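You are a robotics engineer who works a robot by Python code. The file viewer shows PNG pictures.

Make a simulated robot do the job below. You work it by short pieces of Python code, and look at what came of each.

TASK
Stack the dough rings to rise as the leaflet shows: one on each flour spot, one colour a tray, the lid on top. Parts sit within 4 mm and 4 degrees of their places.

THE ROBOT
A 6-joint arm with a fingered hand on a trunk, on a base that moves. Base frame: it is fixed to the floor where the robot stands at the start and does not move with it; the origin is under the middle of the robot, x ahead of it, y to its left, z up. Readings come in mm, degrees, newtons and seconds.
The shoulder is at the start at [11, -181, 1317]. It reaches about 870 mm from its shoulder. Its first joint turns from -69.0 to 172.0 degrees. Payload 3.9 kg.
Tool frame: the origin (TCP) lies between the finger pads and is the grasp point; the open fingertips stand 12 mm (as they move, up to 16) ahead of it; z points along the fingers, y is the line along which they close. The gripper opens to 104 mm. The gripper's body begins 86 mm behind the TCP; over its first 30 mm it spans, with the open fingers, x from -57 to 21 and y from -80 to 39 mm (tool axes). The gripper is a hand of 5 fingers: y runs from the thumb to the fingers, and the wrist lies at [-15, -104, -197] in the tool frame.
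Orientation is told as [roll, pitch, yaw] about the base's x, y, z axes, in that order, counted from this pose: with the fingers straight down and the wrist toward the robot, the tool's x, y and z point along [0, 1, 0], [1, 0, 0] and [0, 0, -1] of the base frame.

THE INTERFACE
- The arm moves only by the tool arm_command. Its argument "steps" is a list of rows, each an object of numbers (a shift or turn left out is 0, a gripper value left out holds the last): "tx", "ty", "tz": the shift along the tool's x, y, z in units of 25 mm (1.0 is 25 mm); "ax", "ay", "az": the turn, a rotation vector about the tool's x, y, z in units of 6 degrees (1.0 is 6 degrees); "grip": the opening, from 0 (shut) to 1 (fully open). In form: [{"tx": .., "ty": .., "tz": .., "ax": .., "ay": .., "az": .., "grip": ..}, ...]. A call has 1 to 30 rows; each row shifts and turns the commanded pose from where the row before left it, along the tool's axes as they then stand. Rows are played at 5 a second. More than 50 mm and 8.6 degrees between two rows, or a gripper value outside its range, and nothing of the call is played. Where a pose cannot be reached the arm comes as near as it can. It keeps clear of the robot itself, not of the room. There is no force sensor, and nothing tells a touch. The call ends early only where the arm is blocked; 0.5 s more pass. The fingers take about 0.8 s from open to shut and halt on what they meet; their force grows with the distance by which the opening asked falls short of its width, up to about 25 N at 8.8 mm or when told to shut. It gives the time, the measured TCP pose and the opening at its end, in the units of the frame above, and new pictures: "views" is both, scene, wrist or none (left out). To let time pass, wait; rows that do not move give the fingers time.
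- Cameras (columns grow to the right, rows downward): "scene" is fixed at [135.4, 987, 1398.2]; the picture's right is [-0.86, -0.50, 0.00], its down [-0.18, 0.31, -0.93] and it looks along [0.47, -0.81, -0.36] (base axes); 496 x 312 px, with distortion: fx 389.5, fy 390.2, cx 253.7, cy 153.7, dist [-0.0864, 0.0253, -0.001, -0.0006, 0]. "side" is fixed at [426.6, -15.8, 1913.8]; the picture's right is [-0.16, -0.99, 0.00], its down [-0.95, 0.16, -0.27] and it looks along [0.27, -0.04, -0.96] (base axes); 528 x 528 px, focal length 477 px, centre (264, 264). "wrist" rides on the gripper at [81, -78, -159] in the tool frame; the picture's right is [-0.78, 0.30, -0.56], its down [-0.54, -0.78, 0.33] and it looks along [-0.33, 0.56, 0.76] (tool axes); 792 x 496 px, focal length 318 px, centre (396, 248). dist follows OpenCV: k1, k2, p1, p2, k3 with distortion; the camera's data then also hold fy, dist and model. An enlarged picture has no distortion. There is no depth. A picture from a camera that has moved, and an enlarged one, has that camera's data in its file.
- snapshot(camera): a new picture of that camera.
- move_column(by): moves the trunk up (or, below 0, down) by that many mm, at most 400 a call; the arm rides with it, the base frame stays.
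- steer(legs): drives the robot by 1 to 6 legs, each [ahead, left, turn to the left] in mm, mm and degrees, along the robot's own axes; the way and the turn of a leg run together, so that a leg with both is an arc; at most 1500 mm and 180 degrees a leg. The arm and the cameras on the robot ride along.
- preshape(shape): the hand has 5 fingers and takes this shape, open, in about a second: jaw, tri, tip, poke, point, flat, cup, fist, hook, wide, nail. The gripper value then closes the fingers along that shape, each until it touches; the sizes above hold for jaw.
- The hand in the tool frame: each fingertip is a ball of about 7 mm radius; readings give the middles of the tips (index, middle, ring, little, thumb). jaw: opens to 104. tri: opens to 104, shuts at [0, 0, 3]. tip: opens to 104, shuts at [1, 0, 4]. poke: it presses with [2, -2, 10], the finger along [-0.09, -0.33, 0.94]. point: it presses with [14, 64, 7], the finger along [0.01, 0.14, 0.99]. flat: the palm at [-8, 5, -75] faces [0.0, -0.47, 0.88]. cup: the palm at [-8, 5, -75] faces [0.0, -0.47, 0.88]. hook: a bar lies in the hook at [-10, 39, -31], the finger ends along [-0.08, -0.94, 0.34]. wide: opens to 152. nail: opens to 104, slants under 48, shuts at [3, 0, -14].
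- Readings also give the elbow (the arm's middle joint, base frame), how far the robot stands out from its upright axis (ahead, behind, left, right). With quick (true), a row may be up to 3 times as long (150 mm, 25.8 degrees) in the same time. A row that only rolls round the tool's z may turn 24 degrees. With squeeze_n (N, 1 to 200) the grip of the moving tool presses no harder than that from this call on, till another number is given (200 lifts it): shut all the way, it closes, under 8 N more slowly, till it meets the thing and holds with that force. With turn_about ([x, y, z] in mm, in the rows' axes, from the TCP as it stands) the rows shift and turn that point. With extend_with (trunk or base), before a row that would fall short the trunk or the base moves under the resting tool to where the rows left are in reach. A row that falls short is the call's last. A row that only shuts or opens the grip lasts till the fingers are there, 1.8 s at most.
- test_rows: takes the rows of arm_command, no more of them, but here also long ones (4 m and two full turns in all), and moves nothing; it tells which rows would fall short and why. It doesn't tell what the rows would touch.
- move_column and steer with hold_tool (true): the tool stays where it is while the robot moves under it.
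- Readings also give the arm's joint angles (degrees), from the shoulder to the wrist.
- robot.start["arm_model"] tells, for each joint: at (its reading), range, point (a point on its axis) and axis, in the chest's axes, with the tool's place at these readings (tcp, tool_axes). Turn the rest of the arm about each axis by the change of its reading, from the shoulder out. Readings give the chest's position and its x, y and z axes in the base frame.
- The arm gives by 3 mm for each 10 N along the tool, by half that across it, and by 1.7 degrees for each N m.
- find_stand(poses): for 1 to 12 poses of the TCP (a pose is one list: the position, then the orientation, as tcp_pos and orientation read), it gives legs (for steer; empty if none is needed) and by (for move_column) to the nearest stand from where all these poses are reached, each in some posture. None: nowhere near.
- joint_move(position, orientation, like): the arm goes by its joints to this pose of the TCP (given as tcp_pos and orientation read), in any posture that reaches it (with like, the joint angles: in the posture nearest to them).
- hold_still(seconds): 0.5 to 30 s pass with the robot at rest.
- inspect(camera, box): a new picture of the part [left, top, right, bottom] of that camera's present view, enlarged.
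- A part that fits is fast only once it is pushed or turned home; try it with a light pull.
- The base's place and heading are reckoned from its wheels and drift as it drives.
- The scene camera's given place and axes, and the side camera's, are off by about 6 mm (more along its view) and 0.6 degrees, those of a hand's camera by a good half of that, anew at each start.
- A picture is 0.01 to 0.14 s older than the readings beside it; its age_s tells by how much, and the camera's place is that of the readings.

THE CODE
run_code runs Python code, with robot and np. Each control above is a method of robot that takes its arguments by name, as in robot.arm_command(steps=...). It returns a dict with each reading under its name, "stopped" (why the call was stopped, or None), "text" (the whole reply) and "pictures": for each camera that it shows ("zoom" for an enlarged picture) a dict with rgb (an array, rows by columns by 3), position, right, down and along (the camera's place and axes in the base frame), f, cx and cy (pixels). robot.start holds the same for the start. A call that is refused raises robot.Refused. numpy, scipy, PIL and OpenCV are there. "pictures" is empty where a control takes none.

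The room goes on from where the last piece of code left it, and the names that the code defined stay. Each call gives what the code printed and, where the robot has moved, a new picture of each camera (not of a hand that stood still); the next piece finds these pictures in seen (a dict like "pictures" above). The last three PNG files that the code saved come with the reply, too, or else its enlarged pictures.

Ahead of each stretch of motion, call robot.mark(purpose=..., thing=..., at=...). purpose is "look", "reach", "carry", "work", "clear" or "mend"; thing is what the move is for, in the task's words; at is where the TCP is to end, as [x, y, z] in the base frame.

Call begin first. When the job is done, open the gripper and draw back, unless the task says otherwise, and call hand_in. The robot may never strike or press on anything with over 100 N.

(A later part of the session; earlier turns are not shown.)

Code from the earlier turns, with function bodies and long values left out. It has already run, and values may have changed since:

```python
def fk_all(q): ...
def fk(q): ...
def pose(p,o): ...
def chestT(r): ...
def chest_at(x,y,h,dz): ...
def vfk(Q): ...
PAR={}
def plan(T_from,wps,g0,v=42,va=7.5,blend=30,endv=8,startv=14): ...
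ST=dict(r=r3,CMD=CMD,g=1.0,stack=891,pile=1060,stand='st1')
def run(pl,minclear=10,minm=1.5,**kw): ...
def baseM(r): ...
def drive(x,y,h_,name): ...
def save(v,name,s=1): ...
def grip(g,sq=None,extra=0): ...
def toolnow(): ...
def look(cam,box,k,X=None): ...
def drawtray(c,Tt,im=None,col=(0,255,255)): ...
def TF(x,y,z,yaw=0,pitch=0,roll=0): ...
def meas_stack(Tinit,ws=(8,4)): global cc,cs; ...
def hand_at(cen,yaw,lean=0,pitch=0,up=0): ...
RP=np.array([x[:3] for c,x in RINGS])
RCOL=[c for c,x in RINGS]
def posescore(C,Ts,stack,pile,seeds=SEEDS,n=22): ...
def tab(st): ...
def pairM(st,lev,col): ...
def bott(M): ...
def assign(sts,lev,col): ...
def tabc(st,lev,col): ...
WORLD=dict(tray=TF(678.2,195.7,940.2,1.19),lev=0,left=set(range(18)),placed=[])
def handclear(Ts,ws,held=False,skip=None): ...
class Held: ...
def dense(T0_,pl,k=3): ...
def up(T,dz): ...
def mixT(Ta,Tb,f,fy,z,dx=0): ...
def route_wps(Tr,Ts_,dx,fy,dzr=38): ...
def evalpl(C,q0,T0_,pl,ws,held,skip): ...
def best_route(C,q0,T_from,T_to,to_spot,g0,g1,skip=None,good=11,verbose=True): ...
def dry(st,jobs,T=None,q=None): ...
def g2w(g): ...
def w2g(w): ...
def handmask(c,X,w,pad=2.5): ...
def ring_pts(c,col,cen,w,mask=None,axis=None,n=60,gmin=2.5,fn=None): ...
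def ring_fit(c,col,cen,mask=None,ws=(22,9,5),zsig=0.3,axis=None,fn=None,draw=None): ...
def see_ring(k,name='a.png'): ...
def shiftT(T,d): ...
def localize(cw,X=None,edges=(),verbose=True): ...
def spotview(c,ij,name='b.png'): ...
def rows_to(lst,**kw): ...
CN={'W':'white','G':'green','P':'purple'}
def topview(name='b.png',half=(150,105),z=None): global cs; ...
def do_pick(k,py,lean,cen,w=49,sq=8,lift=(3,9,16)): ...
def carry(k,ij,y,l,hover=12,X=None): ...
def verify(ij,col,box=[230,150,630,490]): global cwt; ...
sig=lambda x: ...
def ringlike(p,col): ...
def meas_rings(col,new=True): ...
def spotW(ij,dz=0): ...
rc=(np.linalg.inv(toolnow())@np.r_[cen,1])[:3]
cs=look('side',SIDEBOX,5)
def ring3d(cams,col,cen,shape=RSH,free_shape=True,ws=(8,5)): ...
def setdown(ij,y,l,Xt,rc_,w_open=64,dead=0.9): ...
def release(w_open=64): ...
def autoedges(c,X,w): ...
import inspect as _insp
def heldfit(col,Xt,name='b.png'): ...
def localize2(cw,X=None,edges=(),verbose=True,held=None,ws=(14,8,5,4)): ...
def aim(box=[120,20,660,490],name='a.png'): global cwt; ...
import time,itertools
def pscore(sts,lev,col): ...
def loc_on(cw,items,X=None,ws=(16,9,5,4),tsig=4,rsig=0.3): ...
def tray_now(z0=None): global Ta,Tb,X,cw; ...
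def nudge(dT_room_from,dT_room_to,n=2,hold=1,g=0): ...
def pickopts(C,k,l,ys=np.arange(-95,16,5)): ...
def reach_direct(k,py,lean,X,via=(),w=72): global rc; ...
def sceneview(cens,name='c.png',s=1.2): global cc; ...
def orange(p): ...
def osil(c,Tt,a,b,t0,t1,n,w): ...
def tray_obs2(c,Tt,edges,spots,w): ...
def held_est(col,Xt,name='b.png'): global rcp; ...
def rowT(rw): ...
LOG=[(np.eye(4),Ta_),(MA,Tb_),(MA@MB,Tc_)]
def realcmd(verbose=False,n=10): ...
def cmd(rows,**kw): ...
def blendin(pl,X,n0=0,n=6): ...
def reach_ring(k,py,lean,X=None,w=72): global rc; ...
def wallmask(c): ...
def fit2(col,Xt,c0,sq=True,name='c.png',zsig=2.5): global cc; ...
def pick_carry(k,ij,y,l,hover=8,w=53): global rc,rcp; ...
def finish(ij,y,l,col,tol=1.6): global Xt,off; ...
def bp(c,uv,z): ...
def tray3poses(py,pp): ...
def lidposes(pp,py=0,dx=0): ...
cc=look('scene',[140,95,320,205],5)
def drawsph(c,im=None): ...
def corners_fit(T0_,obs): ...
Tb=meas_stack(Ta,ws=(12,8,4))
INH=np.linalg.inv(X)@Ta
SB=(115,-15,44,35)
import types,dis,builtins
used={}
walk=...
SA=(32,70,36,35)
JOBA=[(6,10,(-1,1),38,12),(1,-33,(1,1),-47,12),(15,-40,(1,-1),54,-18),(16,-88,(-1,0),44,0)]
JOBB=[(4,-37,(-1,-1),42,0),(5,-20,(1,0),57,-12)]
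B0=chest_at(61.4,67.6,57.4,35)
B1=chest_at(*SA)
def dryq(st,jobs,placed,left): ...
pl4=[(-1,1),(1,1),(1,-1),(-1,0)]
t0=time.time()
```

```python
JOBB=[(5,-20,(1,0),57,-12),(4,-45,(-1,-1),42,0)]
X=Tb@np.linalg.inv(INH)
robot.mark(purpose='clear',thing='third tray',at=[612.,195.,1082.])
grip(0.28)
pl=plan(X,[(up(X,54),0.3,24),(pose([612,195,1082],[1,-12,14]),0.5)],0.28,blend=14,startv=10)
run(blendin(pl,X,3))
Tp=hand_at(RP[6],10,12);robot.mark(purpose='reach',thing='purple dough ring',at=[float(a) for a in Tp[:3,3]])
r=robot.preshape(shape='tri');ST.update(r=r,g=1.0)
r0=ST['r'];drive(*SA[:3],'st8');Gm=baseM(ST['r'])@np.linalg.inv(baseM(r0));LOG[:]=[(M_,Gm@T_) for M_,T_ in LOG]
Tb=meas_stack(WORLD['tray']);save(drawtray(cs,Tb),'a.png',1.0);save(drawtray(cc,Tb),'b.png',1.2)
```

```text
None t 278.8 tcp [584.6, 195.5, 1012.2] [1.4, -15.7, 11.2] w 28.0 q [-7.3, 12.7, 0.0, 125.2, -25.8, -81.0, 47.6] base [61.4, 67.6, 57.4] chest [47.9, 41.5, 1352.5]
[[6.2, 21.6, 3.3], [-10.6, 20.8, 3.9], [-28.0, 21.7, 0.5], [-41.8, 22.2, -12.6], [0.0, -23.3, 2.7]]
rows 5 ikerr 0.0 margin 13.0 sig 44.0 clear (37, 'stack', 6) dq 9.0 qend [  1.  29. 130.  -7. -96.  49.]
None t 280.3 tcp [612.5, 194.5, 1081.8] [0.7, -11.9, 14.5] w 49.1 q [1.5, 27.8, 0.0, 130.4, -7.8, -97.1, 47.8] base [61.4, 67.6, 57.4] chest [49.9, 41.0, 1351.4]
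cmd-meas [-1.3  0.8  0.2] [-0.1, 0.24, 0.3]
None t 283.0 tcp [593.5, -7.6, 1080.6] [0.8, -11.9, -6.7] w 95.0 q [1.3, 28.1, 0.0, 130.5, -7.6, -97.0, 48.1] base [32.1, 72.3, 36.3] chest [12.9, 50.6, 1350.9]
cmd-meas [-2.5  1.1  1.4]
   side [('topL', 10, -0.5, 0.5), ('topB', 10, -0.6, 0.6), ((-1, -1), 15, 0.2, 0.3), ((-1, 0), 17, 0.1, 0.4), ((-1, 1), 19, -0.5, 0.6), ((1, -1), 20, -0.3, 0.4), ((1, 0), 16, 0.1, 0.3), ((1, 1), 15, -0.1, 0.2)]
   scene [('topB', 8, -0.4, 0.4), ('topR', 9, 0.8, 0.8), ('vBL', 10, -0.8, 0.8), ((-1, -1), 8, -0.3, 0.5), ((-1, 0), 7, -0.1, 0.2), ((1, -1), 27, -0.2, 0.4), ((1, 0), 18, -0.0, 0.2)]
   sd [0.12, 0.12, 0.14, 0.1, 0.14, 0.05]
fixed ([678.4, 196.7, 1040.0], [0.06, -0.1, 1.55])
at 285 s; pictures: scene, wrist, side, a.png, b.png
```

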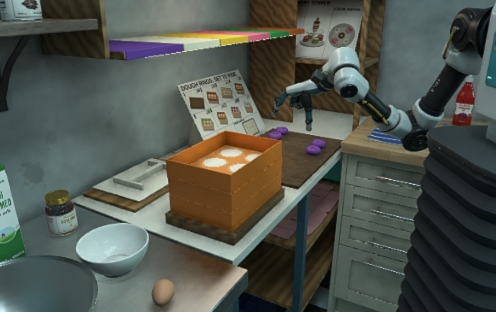

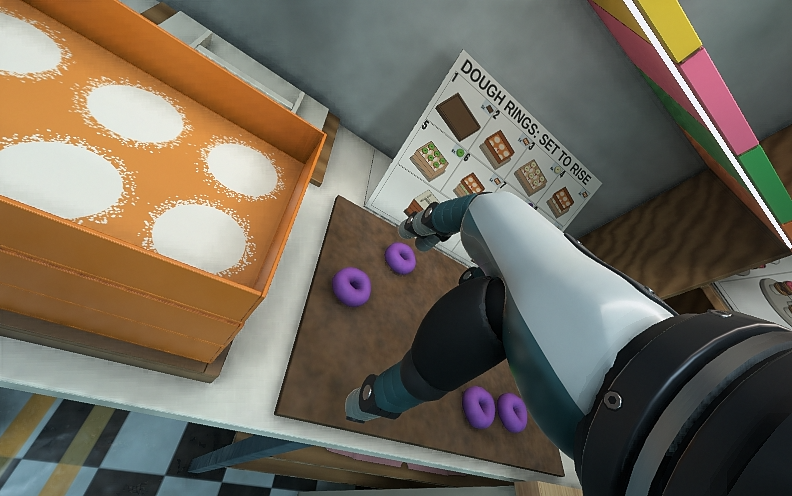

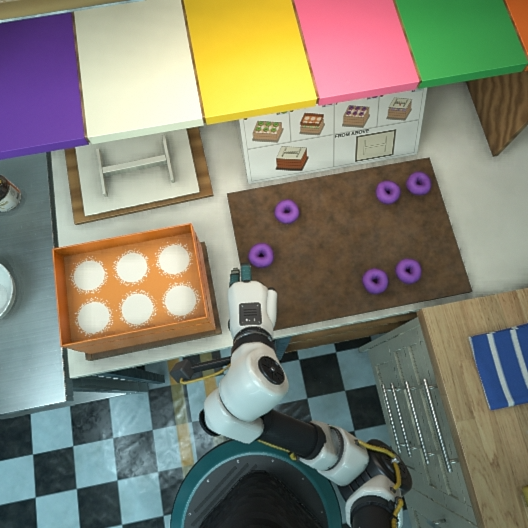

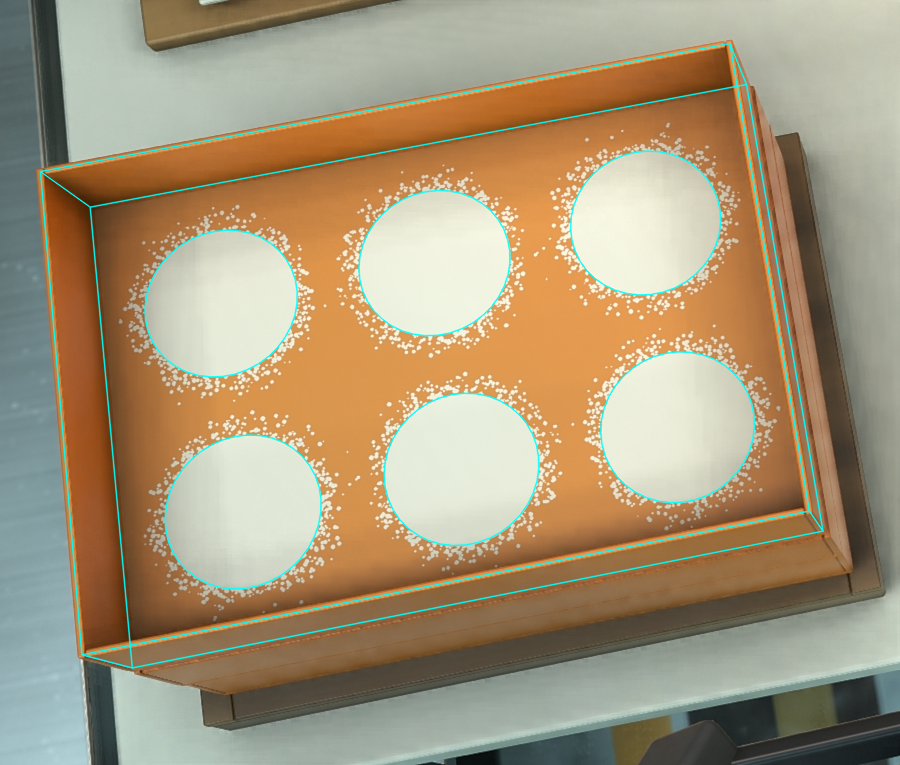

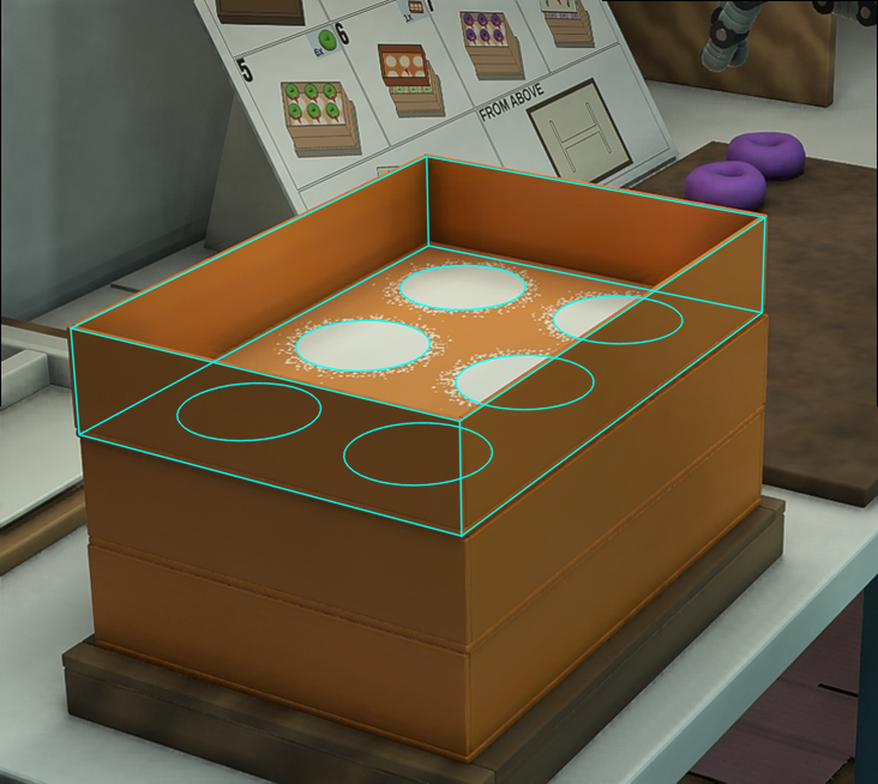

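```python
WORLD['tray']=TF(678.4,196.7,1040.1,1.55)
cw=look('wrist',[0,0,460,380],3)
Xt,c=loc_on(cw,[(WORLD['tray'],[('topR',.1,.9),('vFR',.15,.85)],[(1,1),(1,0),(1,-1),(-1,0),(-1,-1)])])
d=Xt[:3,3]-toolnow()[:3,3];assert np.linalg.norm(d)<5;PAR['st8'][:2]+=0.8*d[:2]
c=look('wrist',[310,220,560,460],4,Xt);m=handmask(c,Xt,95)
for k in (1,6,15):
    cen,n,e=ring_fit(c,RCOL[k],RP[k],m);print(k,(cen-RP[k]).round(1),n,round(e,2))
def reach_direct(k,py,lean,X,via=(),w=72):
    global rc
    Tp=hand_at(RP[k],py,lean)
    robot.mark(purpose='reach',thing=CN[RCOL[k]]+' dough ring',at=[float(a) for a in Tp[:3,3]])
    pl=plan(X,[(T,w2g(w+4)) for T in via]+[(up(Tp,52),w2g(w)),(up(Tp,0.5),w2g(w),20)],ST['g'],v=44,blend=26)
    hc=handclear([p[0] for p in pl],[g2w(p[1]) for p in pl],False,k);print('hc',hc.round());assert hc.min()>4
    run(blendin(pl,X,0,4),minclear=15)
    cen,n,e=see_ring(k);rc=(np.linalg.inv(toolnow())@np.r_[cen,1])[:3];print('ring in tool',rc);return cen
cen=reach_direct(6,10,12,toolnow())
```

```text
[('topR', 10, -0.1, 0.2), ('vFR', 10, -0.1, 0.1), ((1, 1), 12, -0.3, 0.5), ((1, 0), 19, 0.3, 0.5), ((1, -1), 20, 0.1, 0.5), ((-1, 0), 10, 0.4, 0.6), ((-1, -1), 16, 0.2, 0.2)]
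true-read [-0.9  0.5  1.3] [0.04, 0.06, 0.19] sd [0.13, 0.26, 0.49, 0.13, 0.08, 0.04]
1 [-0.7  0.8 -0. ] 46 0.3
6 [-0.4  0.6  0.1] 60 0.29
15 [ 0.  -0.1 -0. ] 42 0.58
hc [71. 70. 78. 87. 96. 83. 68. 57. 49. 44.]
rows 10 ikerr 0.0 margin 15.0 sig 41.0 clear (39, 'rings', 6) dq 11.0 qend [ 10.  41.  74.  40. -50.  20.]
None t 293.9 tcp [736.8, -68.9, 888.1] [11.7, 0.1, 10.5] w 72.0 q [9.6, 41.1, 0.0, 75.3, 39.4, -50.0, 20.4] base [32.1, 72.2, 36.3] chest [12.6, 49.9, 1351.4]
cmd-meas [-0.6  2.1 -0.4] [-0.16, 0.3, 0.28]
ring 6 seen-known [-0.6  0.9  0.1] 42 0.26
ring in tool [ 2.9 -1.3  4.9]
at 294 s; pictures: scene, wrist, side, a.png
```

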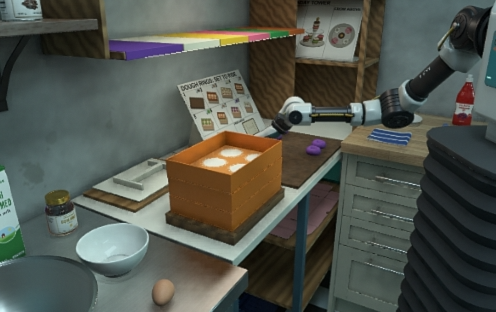

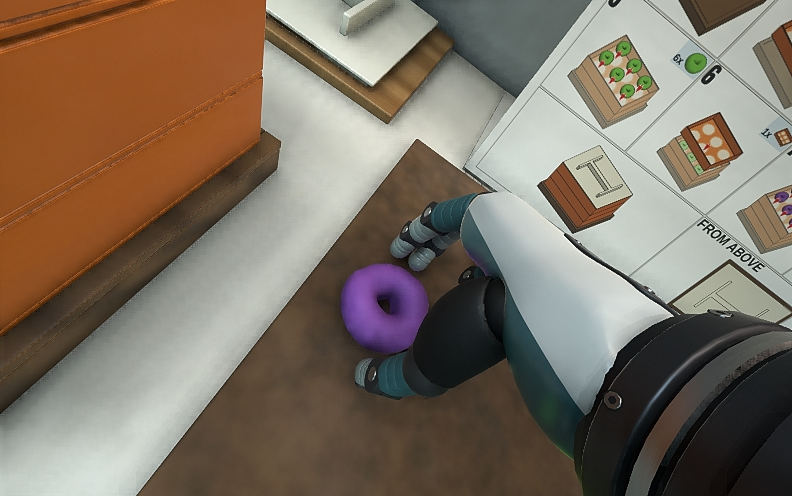

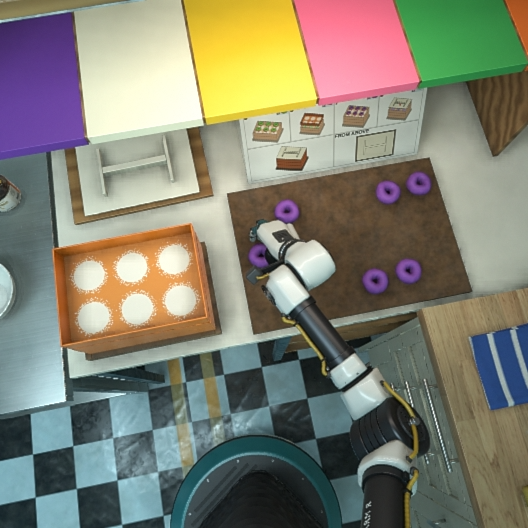

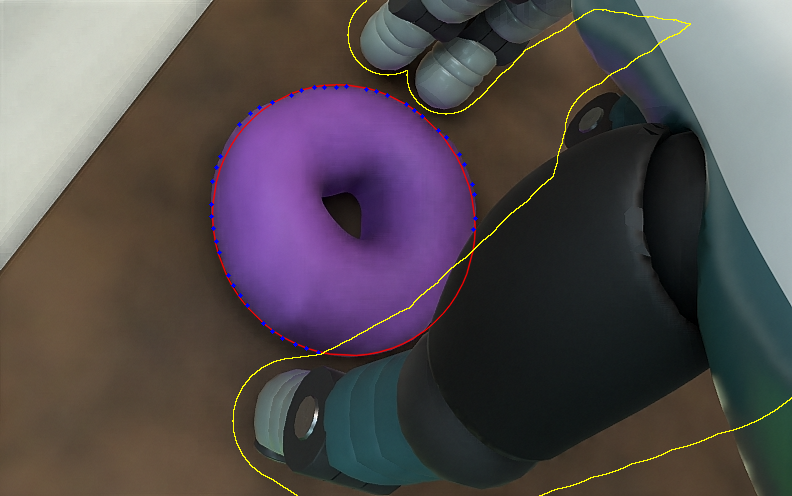

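```python
Xt=pick_carry(6,(-1,1),38,12)
```

```text
route 12.4 (0, np.float64(0.25), {'m': 14, 'sg': 70, 'c': 28, 'hc': np.float64(5.6), 'dq': 8, 'n': 16})
rows 20 ikerr 0.0 margin 14.0 sig 69.0 clear (28, 'stack', 6) dq 8.0 qend [ 35.   1.  85.  11. -82.   4.]
None t 298.9 tcp [633.8, 280.0, 1019.0] [12.0, 0.2, 38.3] w 41.9 q [34.2, 0.4, 0.0, 85.9, 11.3, -83.1, 4.2] base [32.1, 72.2, 36.3] chest [12.0, 53.6, 1351.4]
cmd-meas [ 1.5 -0.5  1.5] [-0.22, 0.0, 0.06]
[[8.3, 28.5, 3.9], [-9.5, 26.1, 3.0], [-25.6, -6.9, -57.7], [-36.1, -7.7, -63.6], [-0.8, -29.4, 3.1]]
   [('topL', 4, 0.4, 0.4), ('topL', 7, 0.1, 0.1), ('vFL', 6, -0.3, 0.3), ((-1, 0), 27, 0.3, 0.5), ((-1, 1), 9, 0.1, 0.2), ((1, -1), 6, 0.3, 0.3), ((1, 0), 4, 0.2, 0.2), ((1, 1), 4, 0.2, 0.2)] sd [0.1, 0.1, 0.11, 0.1, 0.1, 0.06]
true-read [ 0.8 -1.4  0.1] [0.05, 0.07, 0.06]
held fit in tool [ 2.  -1.5  5.8] rcp [ 0.6 -1.5  5.6] 24 0.3
mid -1.0 rcp -> [ 1.  -1.6  4.9]
two-view: in tool [-0.1 -1.5  7.8] scale [1.06, 0.92, 1.06] [26, 13]
rcp [ 0.5 -1.5  6. ] ring-spot [-0.7 -0.9  6.2]
at 299 s; pictures: scene, wrist, side, a.png, c.png
```

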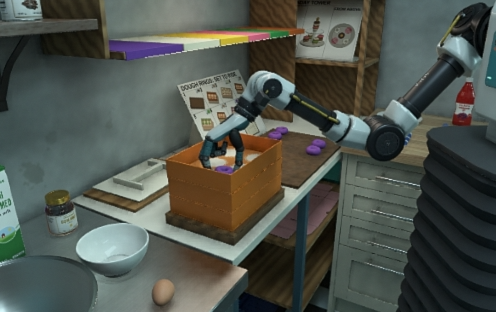

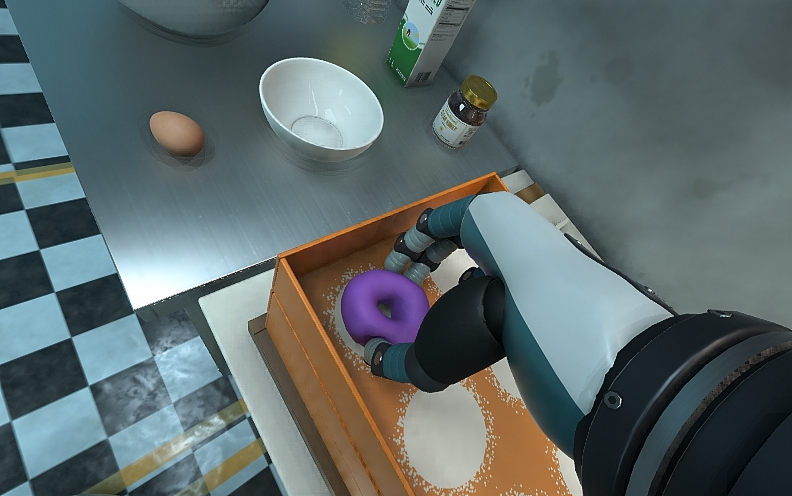

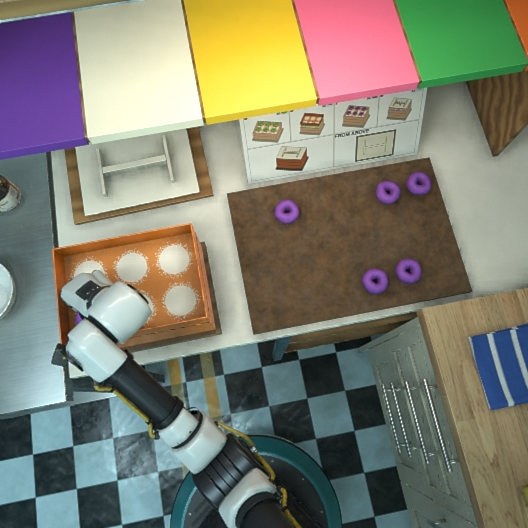

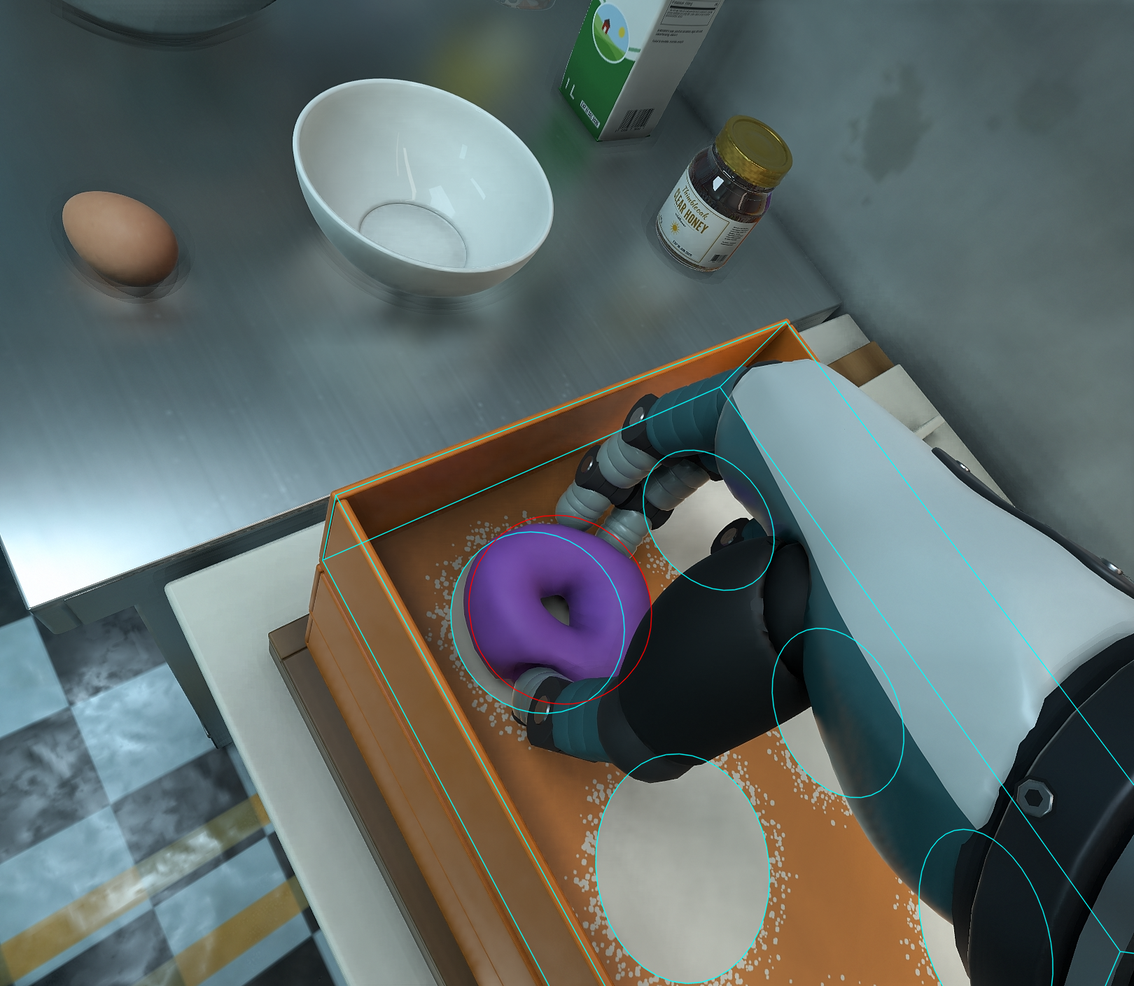

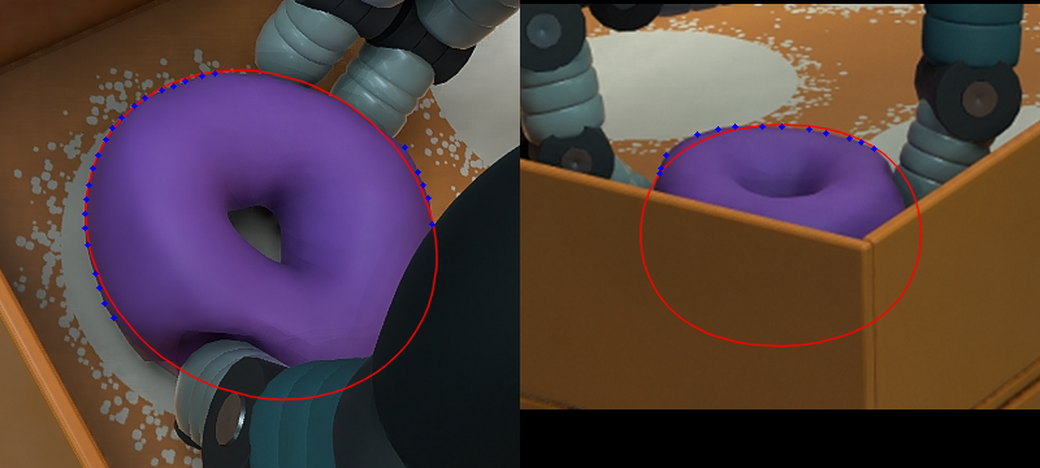

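```python
rcp=np.array([0.8,-1.0,5.6])
if finish((-1,1),38,12,'P'):
    cen=reach_ring(1,-33,12,Xt);WORLD['placed'].append((-1,1));meas_rings('P')
```

```text
None t 299.9 tcp [635.1, 278.7, 1013.7] [12.0, 0.2, 38.3] w 41.9 q [33.8, 0.5, 0.0, 85.2, 11.5, -82.0, 4.0] base [32.1, 72.2, 36.3] chest [11.9, 53.5, 1351.4]
[[8.3, 28.5, 3.9], [-9.5, 26.1, 3.0], [-25.6, -6.9, -57.7], [-36.1, -7.7, -63.6], [-0.8, -29.4, 3.1]]
   [('topL', 5, 0.2, 0.2), ('topL', 8, -0.0, 0.0), ('vFL', 5, -0.2, 0.2), ((-1, 0), 26, 0.4, 0.6), ((-1, 1), 11, 0.2, 0.3), ((1, -1), 5, 0.4, 0.4), ((1, 0), 4, 0.3, 0.4)] sd [0.12, 0.12, 0.14, 0.11, 0.11, 0.06]
true-read [ 0.5 -0.6 -1.5] [0.09, 0.05, 0.05]
ring-spot [ 0.5 -0.9 -0.3]
None t 301.3 tcp [635.3, 278.6, 1013.9] [12.0, 0.2, 38.3] w 61.6 q [33.9, 0.5, 0.0, 85.2, 11.5, -82.0, 4.0] base [32.1, 72.2, 36.3] chest [11.9, 53.5, 1351.4]
[[8.0, 37.9, 4.1], [-9.3, 38.0, 4.4], [-24.7, -6.8, -55.7], [-36.1, -8.5, -61.1], [0.3, -38.9, 3.2]]
   [('topL', 5, 0.3, 0.3), ('topL', 8, 0.0, 0.1), ('vFL', 5, -0.3, 0.3), ((-1, 0), 27, 0.4, 0.6), ((-1, 1), 11, 0.1, 0.3), ((1, -1), 4, 0.5, 0.5), ((1, 0), 4, 0.3, 0.3), ((1, 1), 5, 0.1, 0.1)] sd [0.11, 0.1, 0.12, 0.1, 0.1, 0.06]
true-read [ 0.4 -0.6 -1.6] [0.04, 0.06, 0.05]
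two-view: in tool [ 0.8 -1.4  6.6] scale [1.03, 0.98, 1.03] [38, 14]
relaxed [ 0.2 -1.1 -1.2]
  route 15.0 (0, np.float64(0.35), {'m': 15, 'sg': 35, 'c': 37, 'hc': np.float64(8.9), 'dq': 10, 'n': 17})
rows 17 ikerr 0.0 margin 15.0 sig 35.0 clear (38, 'stack', 6) dq 10.0 qend [ 38.  33.  31.   4. -42.  56.]
None t 305.9 tcp [830.1, -143.8, 888.3] [11.9, -0.1, -33.0] w 69.4 q [35.6, 33.6, 0.0, 36.0, 3.7, -44.8, 57.7] base [32.1, 72.2, 36.3] chest [12.4, 50.5, 1351.7]
cmd-meas [-0.   0.7 -0.6] [0.14, 0.1, -0.17]
ring 1 seen-known [-1.7  0.9  0.1] 36 0.3
ring in tool [ 0.1 -3.   4.6]
(-1, 1) off x -0.5 y -1.5  |1.5|  (to base 0.6)  size 57.2 x 58.4
at 306 s; pictures: scene, wrist, side, c.png, a.png, b.png
```

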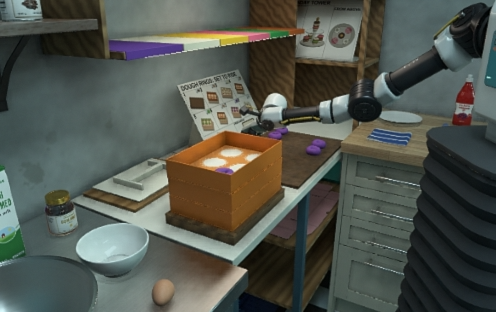

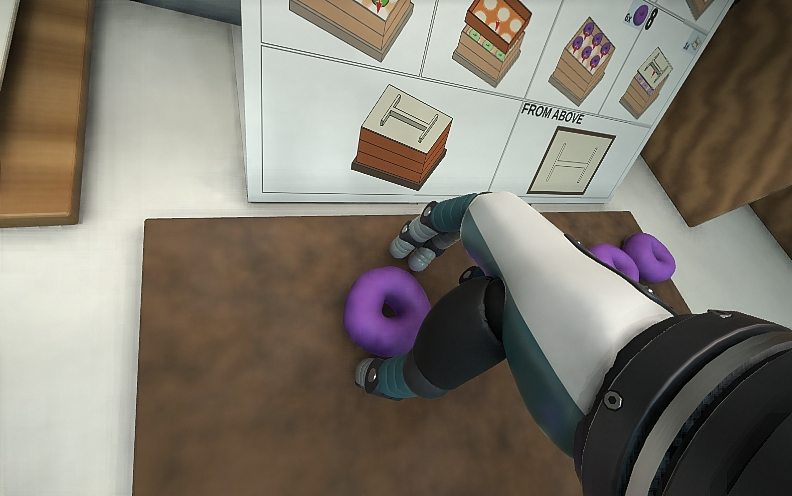

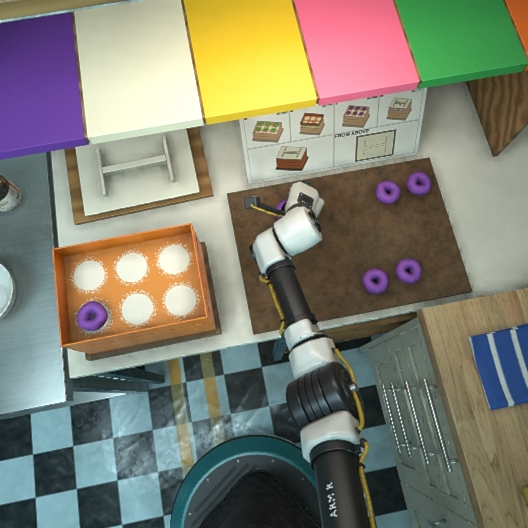

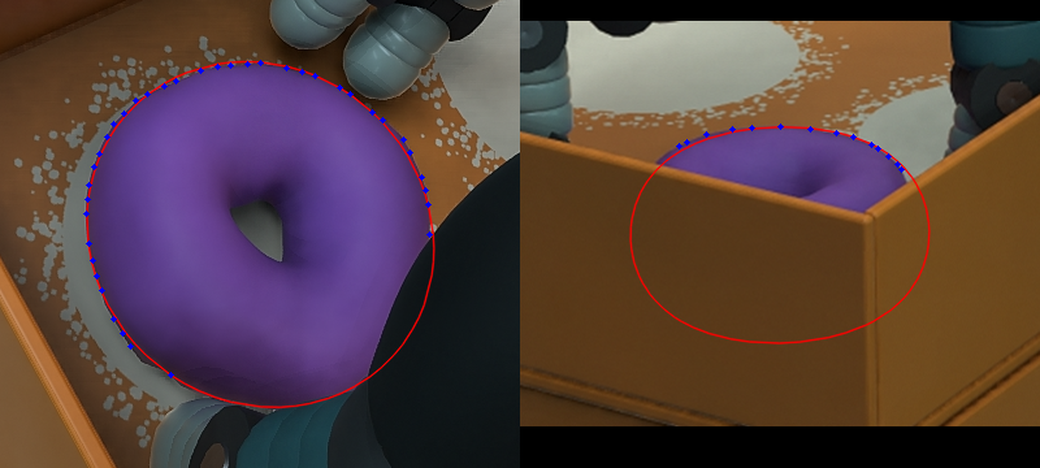

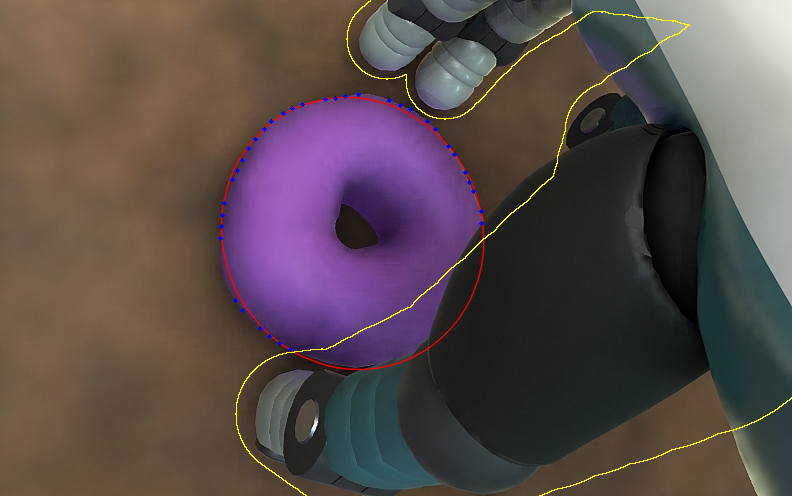

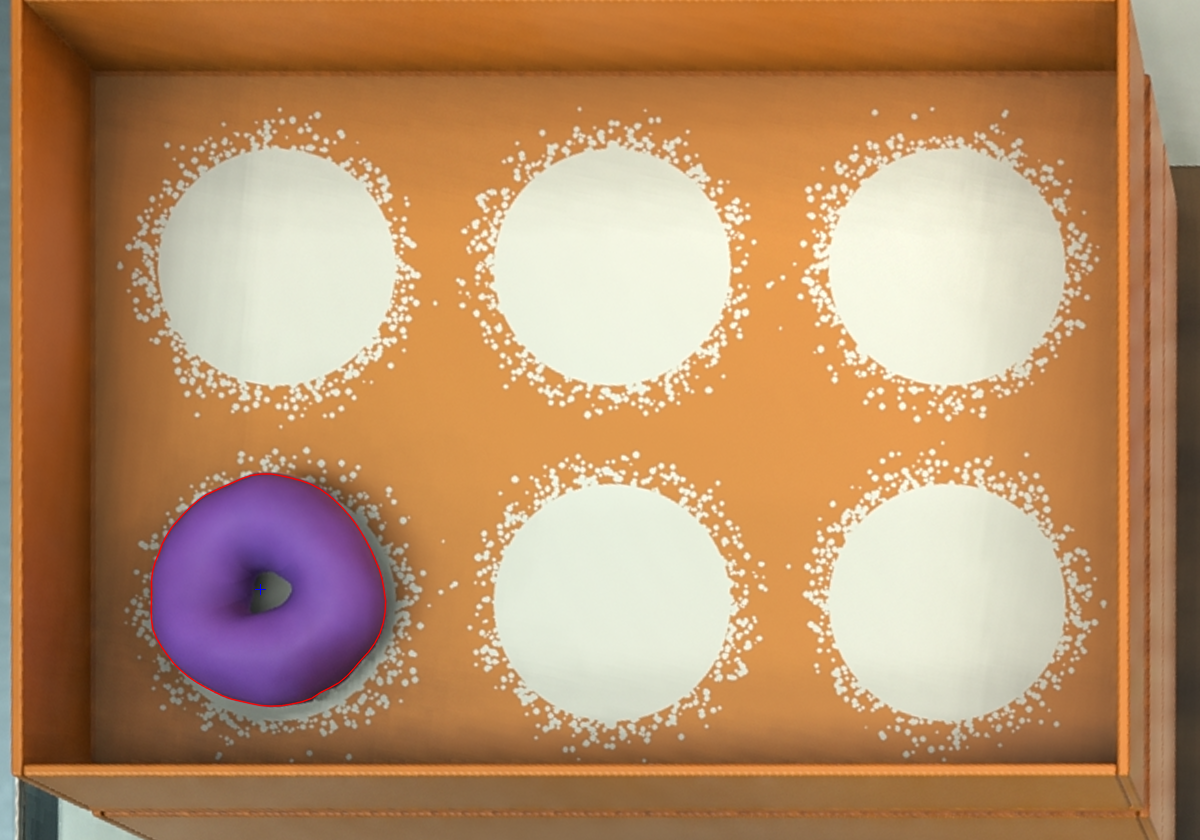

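```python
Xt=pick_carry(1,(1,1),-47,12)
```

```text
route 10.0 (0, np.float64(0.35), {'m': 10, 'sg': 48, 'c': 28, 'hc': np.float64(10.5), 'dq': 8, 'n': 17})
rows 21 ikerr 0.0 margin 10.0 sig 39.0 clear (28, 'stack', 6) dq 8.0 qend [ 57.  -9.  33. -42. -81.  97.]
None t 311.9 tcp [717.8, 277.7, 1020.5] [11.8, -0.1, -46.9] w 38.2 q [56.3, -8.8, 0.0, 35.0, -42.6, -81.9, 96.5] base [32.1, 72.2, 36.3] chest [13.4, 54.7, 1350.7]
cmd-meas [ 0.2  3.1 -0.2] [0.12, 0.2, -0.07]
[[9.0, 26.1, 4.2], [-9.2, 26.2, 3.8], [-24.7, -7.0, -57.3], [-35.8, -8.3, -63.1], [-0.3, -28.5, 2.8]]
   [('topB', 4, 0.4, 0.4), ('topB', 4, -0.1, 0.1), ('topR', 8, -0.1, 0.1), ((-1, 0), 12, 0.1, 0.2), ((-1, 1), 8, -0.1, 0.3), ((1, 1), 9, 0.0, 0.2)] sd [0.11, 0.08, 0.14, 0.07, 0.14, 0.05]
true-read [ 1.3  0.1 -1. ] [0.21, 0.1, 0.24]
held fit in tool [ 0.1 -2.5  5.3] rcp [ 0.1 -1.5  5.3] 23 0.37
mid -1.2 rcp -> [-0.1 -2.1  4.6]
two-view: in tool [-0.1 -2.5  5.4] scale [1.03, 0.94, 1.06] [19, 17]
rcp [ 0.  -2.4  4.3] ring-spot [ 0.3 -2.5  8. ]
at 312 s; pictures: scene, wrist, side, a.png, c.png
```

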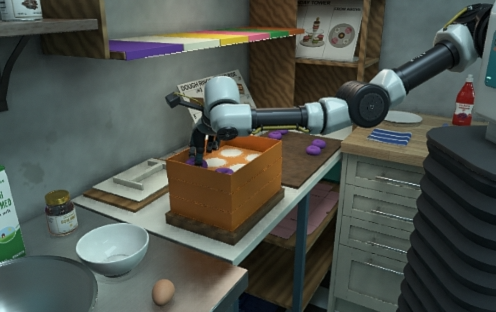

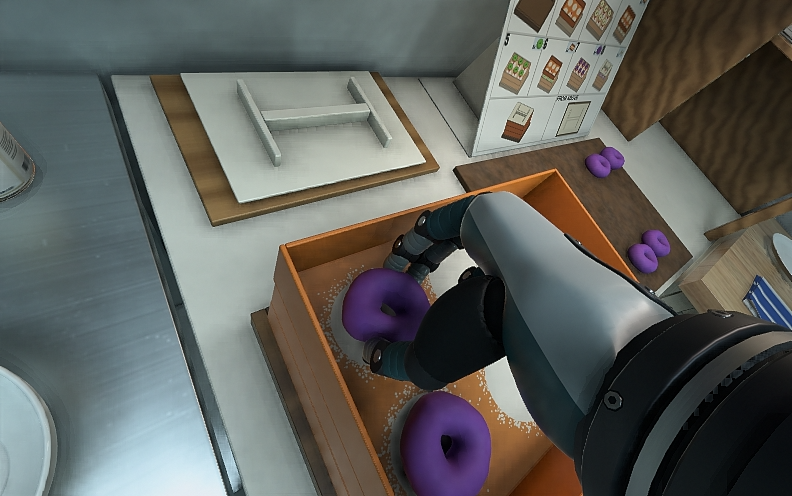

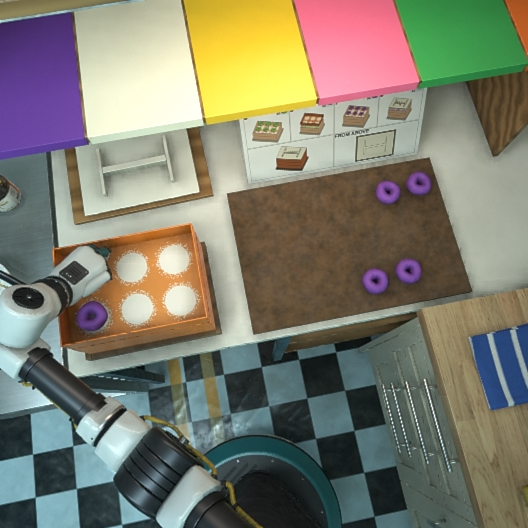

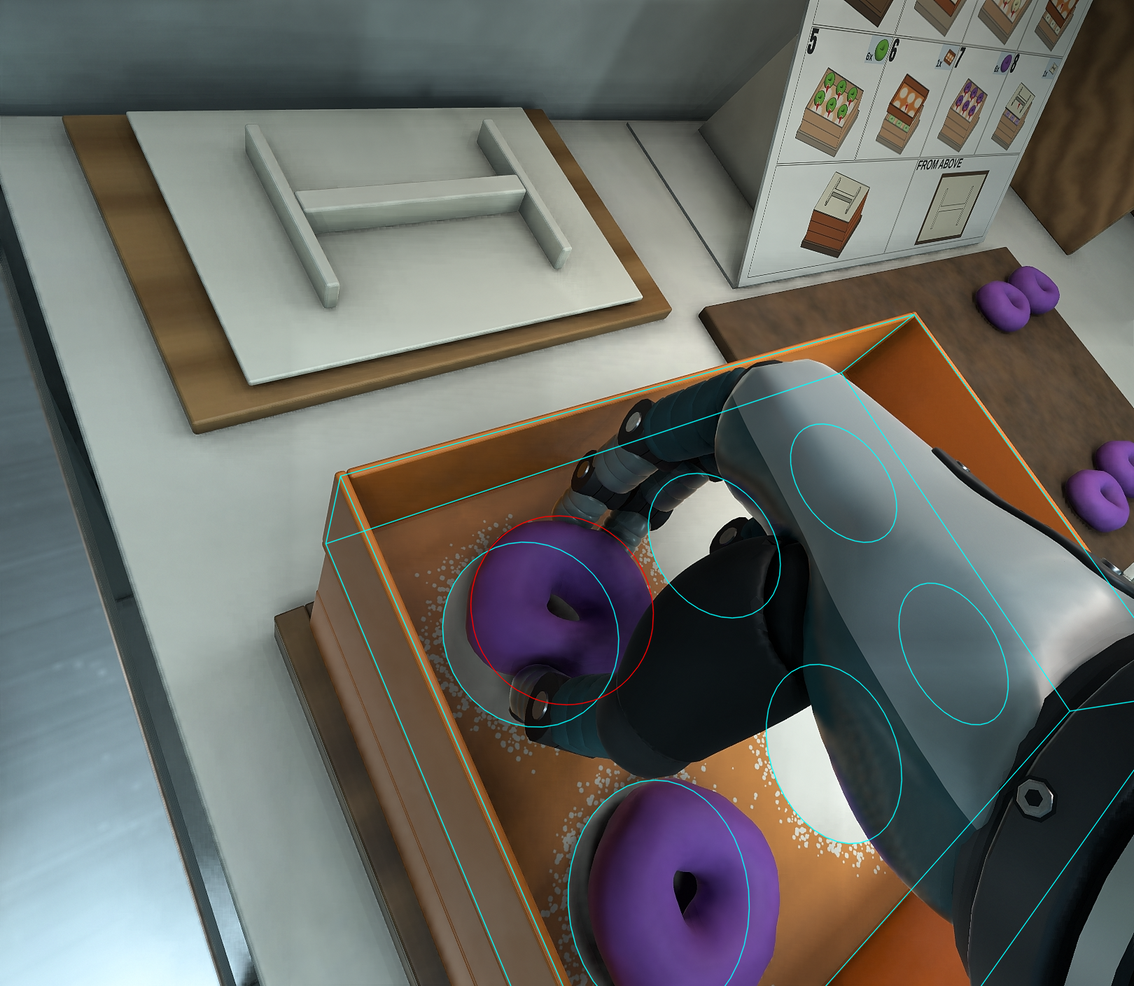

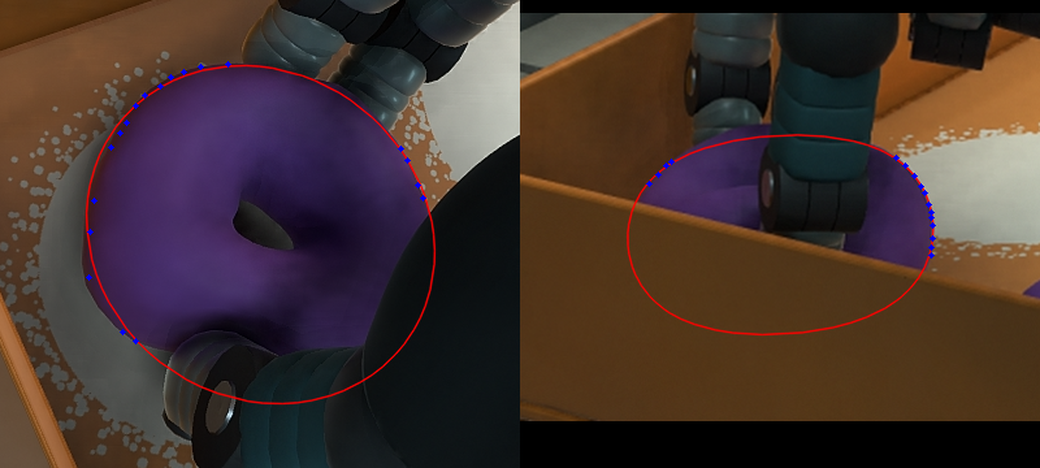

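```python
rcp[1]+=0.8
ok=finish((1,1),-47,12,'P');print(ok)
```

```text
None t 312.6 tcp [717.3, 282.0, 1012.0] [11.8, 0.1, -46.7] w 38.2 q [56.4, -9.0, 0.0, 33.3, -42.6, -80.7, 97.6] base [32.1, 72.2, 36.3] chest [13.3, 54.7, 1350.7]
[[9.0, 26.1, 4.2], [-9.2, 26.2, 3.8], [-24.7, -7.0, -57.3], [-35.8, -8.3, -63.1], [-0.3, -28.5, 2.8]]
   [('topB', 5, 0.2, 0.2), ('topB', 4, -0.1, 0.1), ('topR', 11, -0.0, 0.1), ((-1, 0), 8, -0.0, 0.2), ((-1, 1), 5, 0.0, 0.2), ((1, 1), 4, 0.1, 0.2)] sd [0.11, 0.12, 0.16, 0.06, 0.13, 0.05]
true-read [ 0.7 -0.9 -0.6] [0.08, -0.07, 0.08]
ring-spot [-0.2  0.2  0. ]
None t 314.0 tcp [717.5, 281.7, 1012.2] [11.8, 0.1, -46.7] w 62.0 q [56.5, -9.0, 0.0, 33.3, -42.6, -80.7, 97.6] base [32.1, 72.2, 36.3] chest [13.2, 54.6, 1350.7]
[[10.2, 38.4, 3.9], [-9.6, 37.6, 4.4], [-24.9, -6.7, -55.5], [-36.5, -8.0, -62.8], [0.0, -39.1, 2.7]]
   [('topB', 6, 0.2, 0.2), ('topB', 4, -0.1, 0.1), ('topR', 11, -0.0, 0.1), ((-1, 0), 7, -0.0, 0.1), ((-1, 1), 6, 0.0, 0.1), ((1, 0), 4, -0.1, 0.1), ((1, 1), 5, 0.2, 0.2)] sd [0.11, 0.1, 0.16, 0.06, 0.12, 0.05]
true-read [ 0.6 -0.9 -0.5] [0.1, -0.09, 0.08]
two-view: in tool [-0.1 -1.4  5.8] scale [0.99, 0.99, 1.03] [32, 7]
relaxed [ 0.1 -0.  -1.2]
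True
at 314 s; pictures: scene, wrist, side, c.png
```

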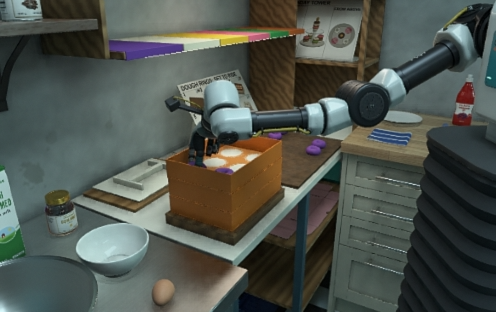

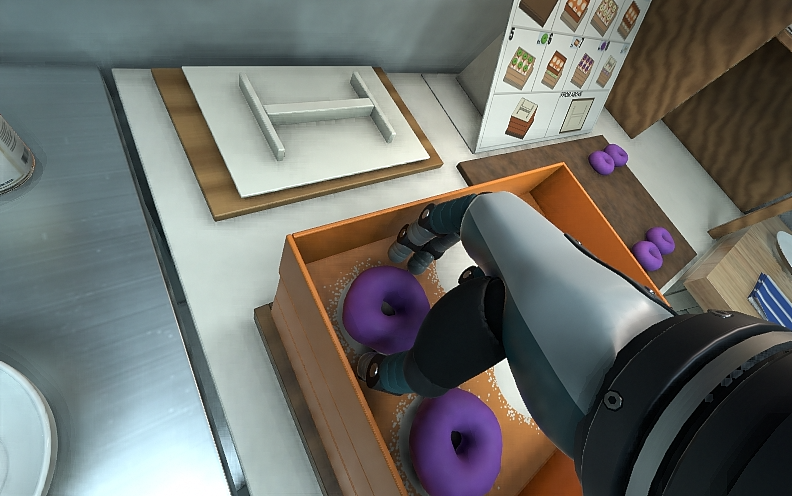

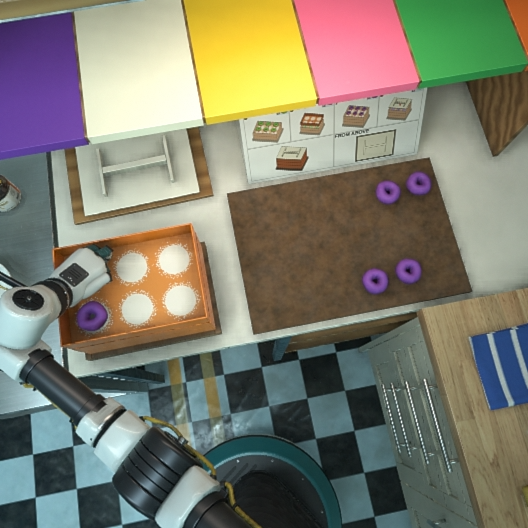

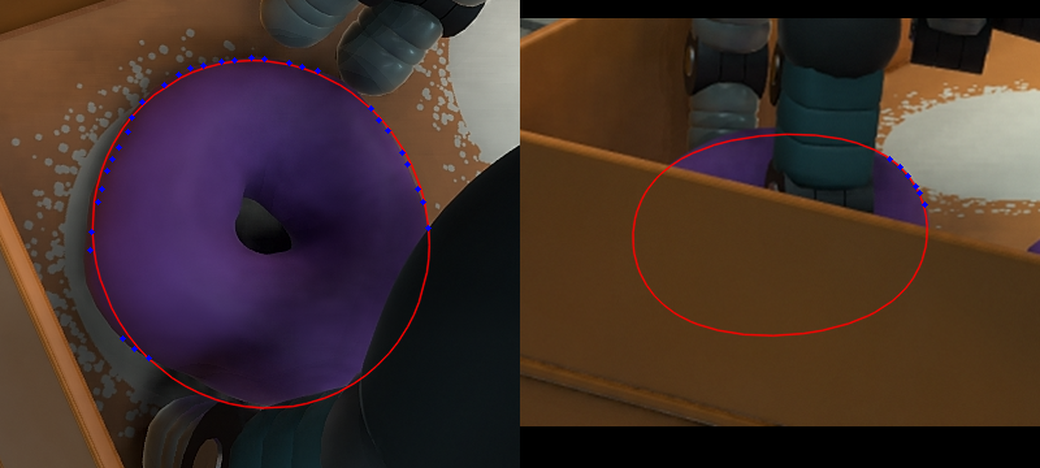

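```python
cen=reach_ring(15,-40,-18,Xt);WORLD['placed'].append((1,1));meas_rings('P')
```

```text
route 10.1 (60, np.float64(0.53), {'m': 10, 'sg': 44, 'c': 36, 'hc': np.float64(8.8), 'dq': 8, 'n': 20})
rows 20 ikerr 0.0 margin 10.0 sig 44.0 clear (36, 'stack', 6) dq 8.0 qend [-12.  52.  82.  12. -78.  74.]
None t 319.2 tcp [635.5, -305.0, 888.0] [-17.9, -0.1, -39.8] w 71.1 q [-12.6, 52.5, 0.0, 83.1, 12.3, -78.8, 74.7] base [32.1, 72.2, 36.3] chest [12.5, 51.3, 1351.2]
cmd-meas [ 0.7  0.1 -0.4] [0.1, -0.1, -0.02]
ring 15 seen-known [-1.7  0.7 -0. ] 39 0.4
ring in tool [ 0.2 -2.   4.3]
(-1, 1) off x -0.5 y -1.5  |1.5|  (to base 0.6)  size 57.3 x 58.4
(1, 1) off x -0.3 y -0.5  |0.6|  (to base 0.4)  size 54.4 x 61.3
at 319 s; pictures: scene, wrist, side, a.png, b.png
```

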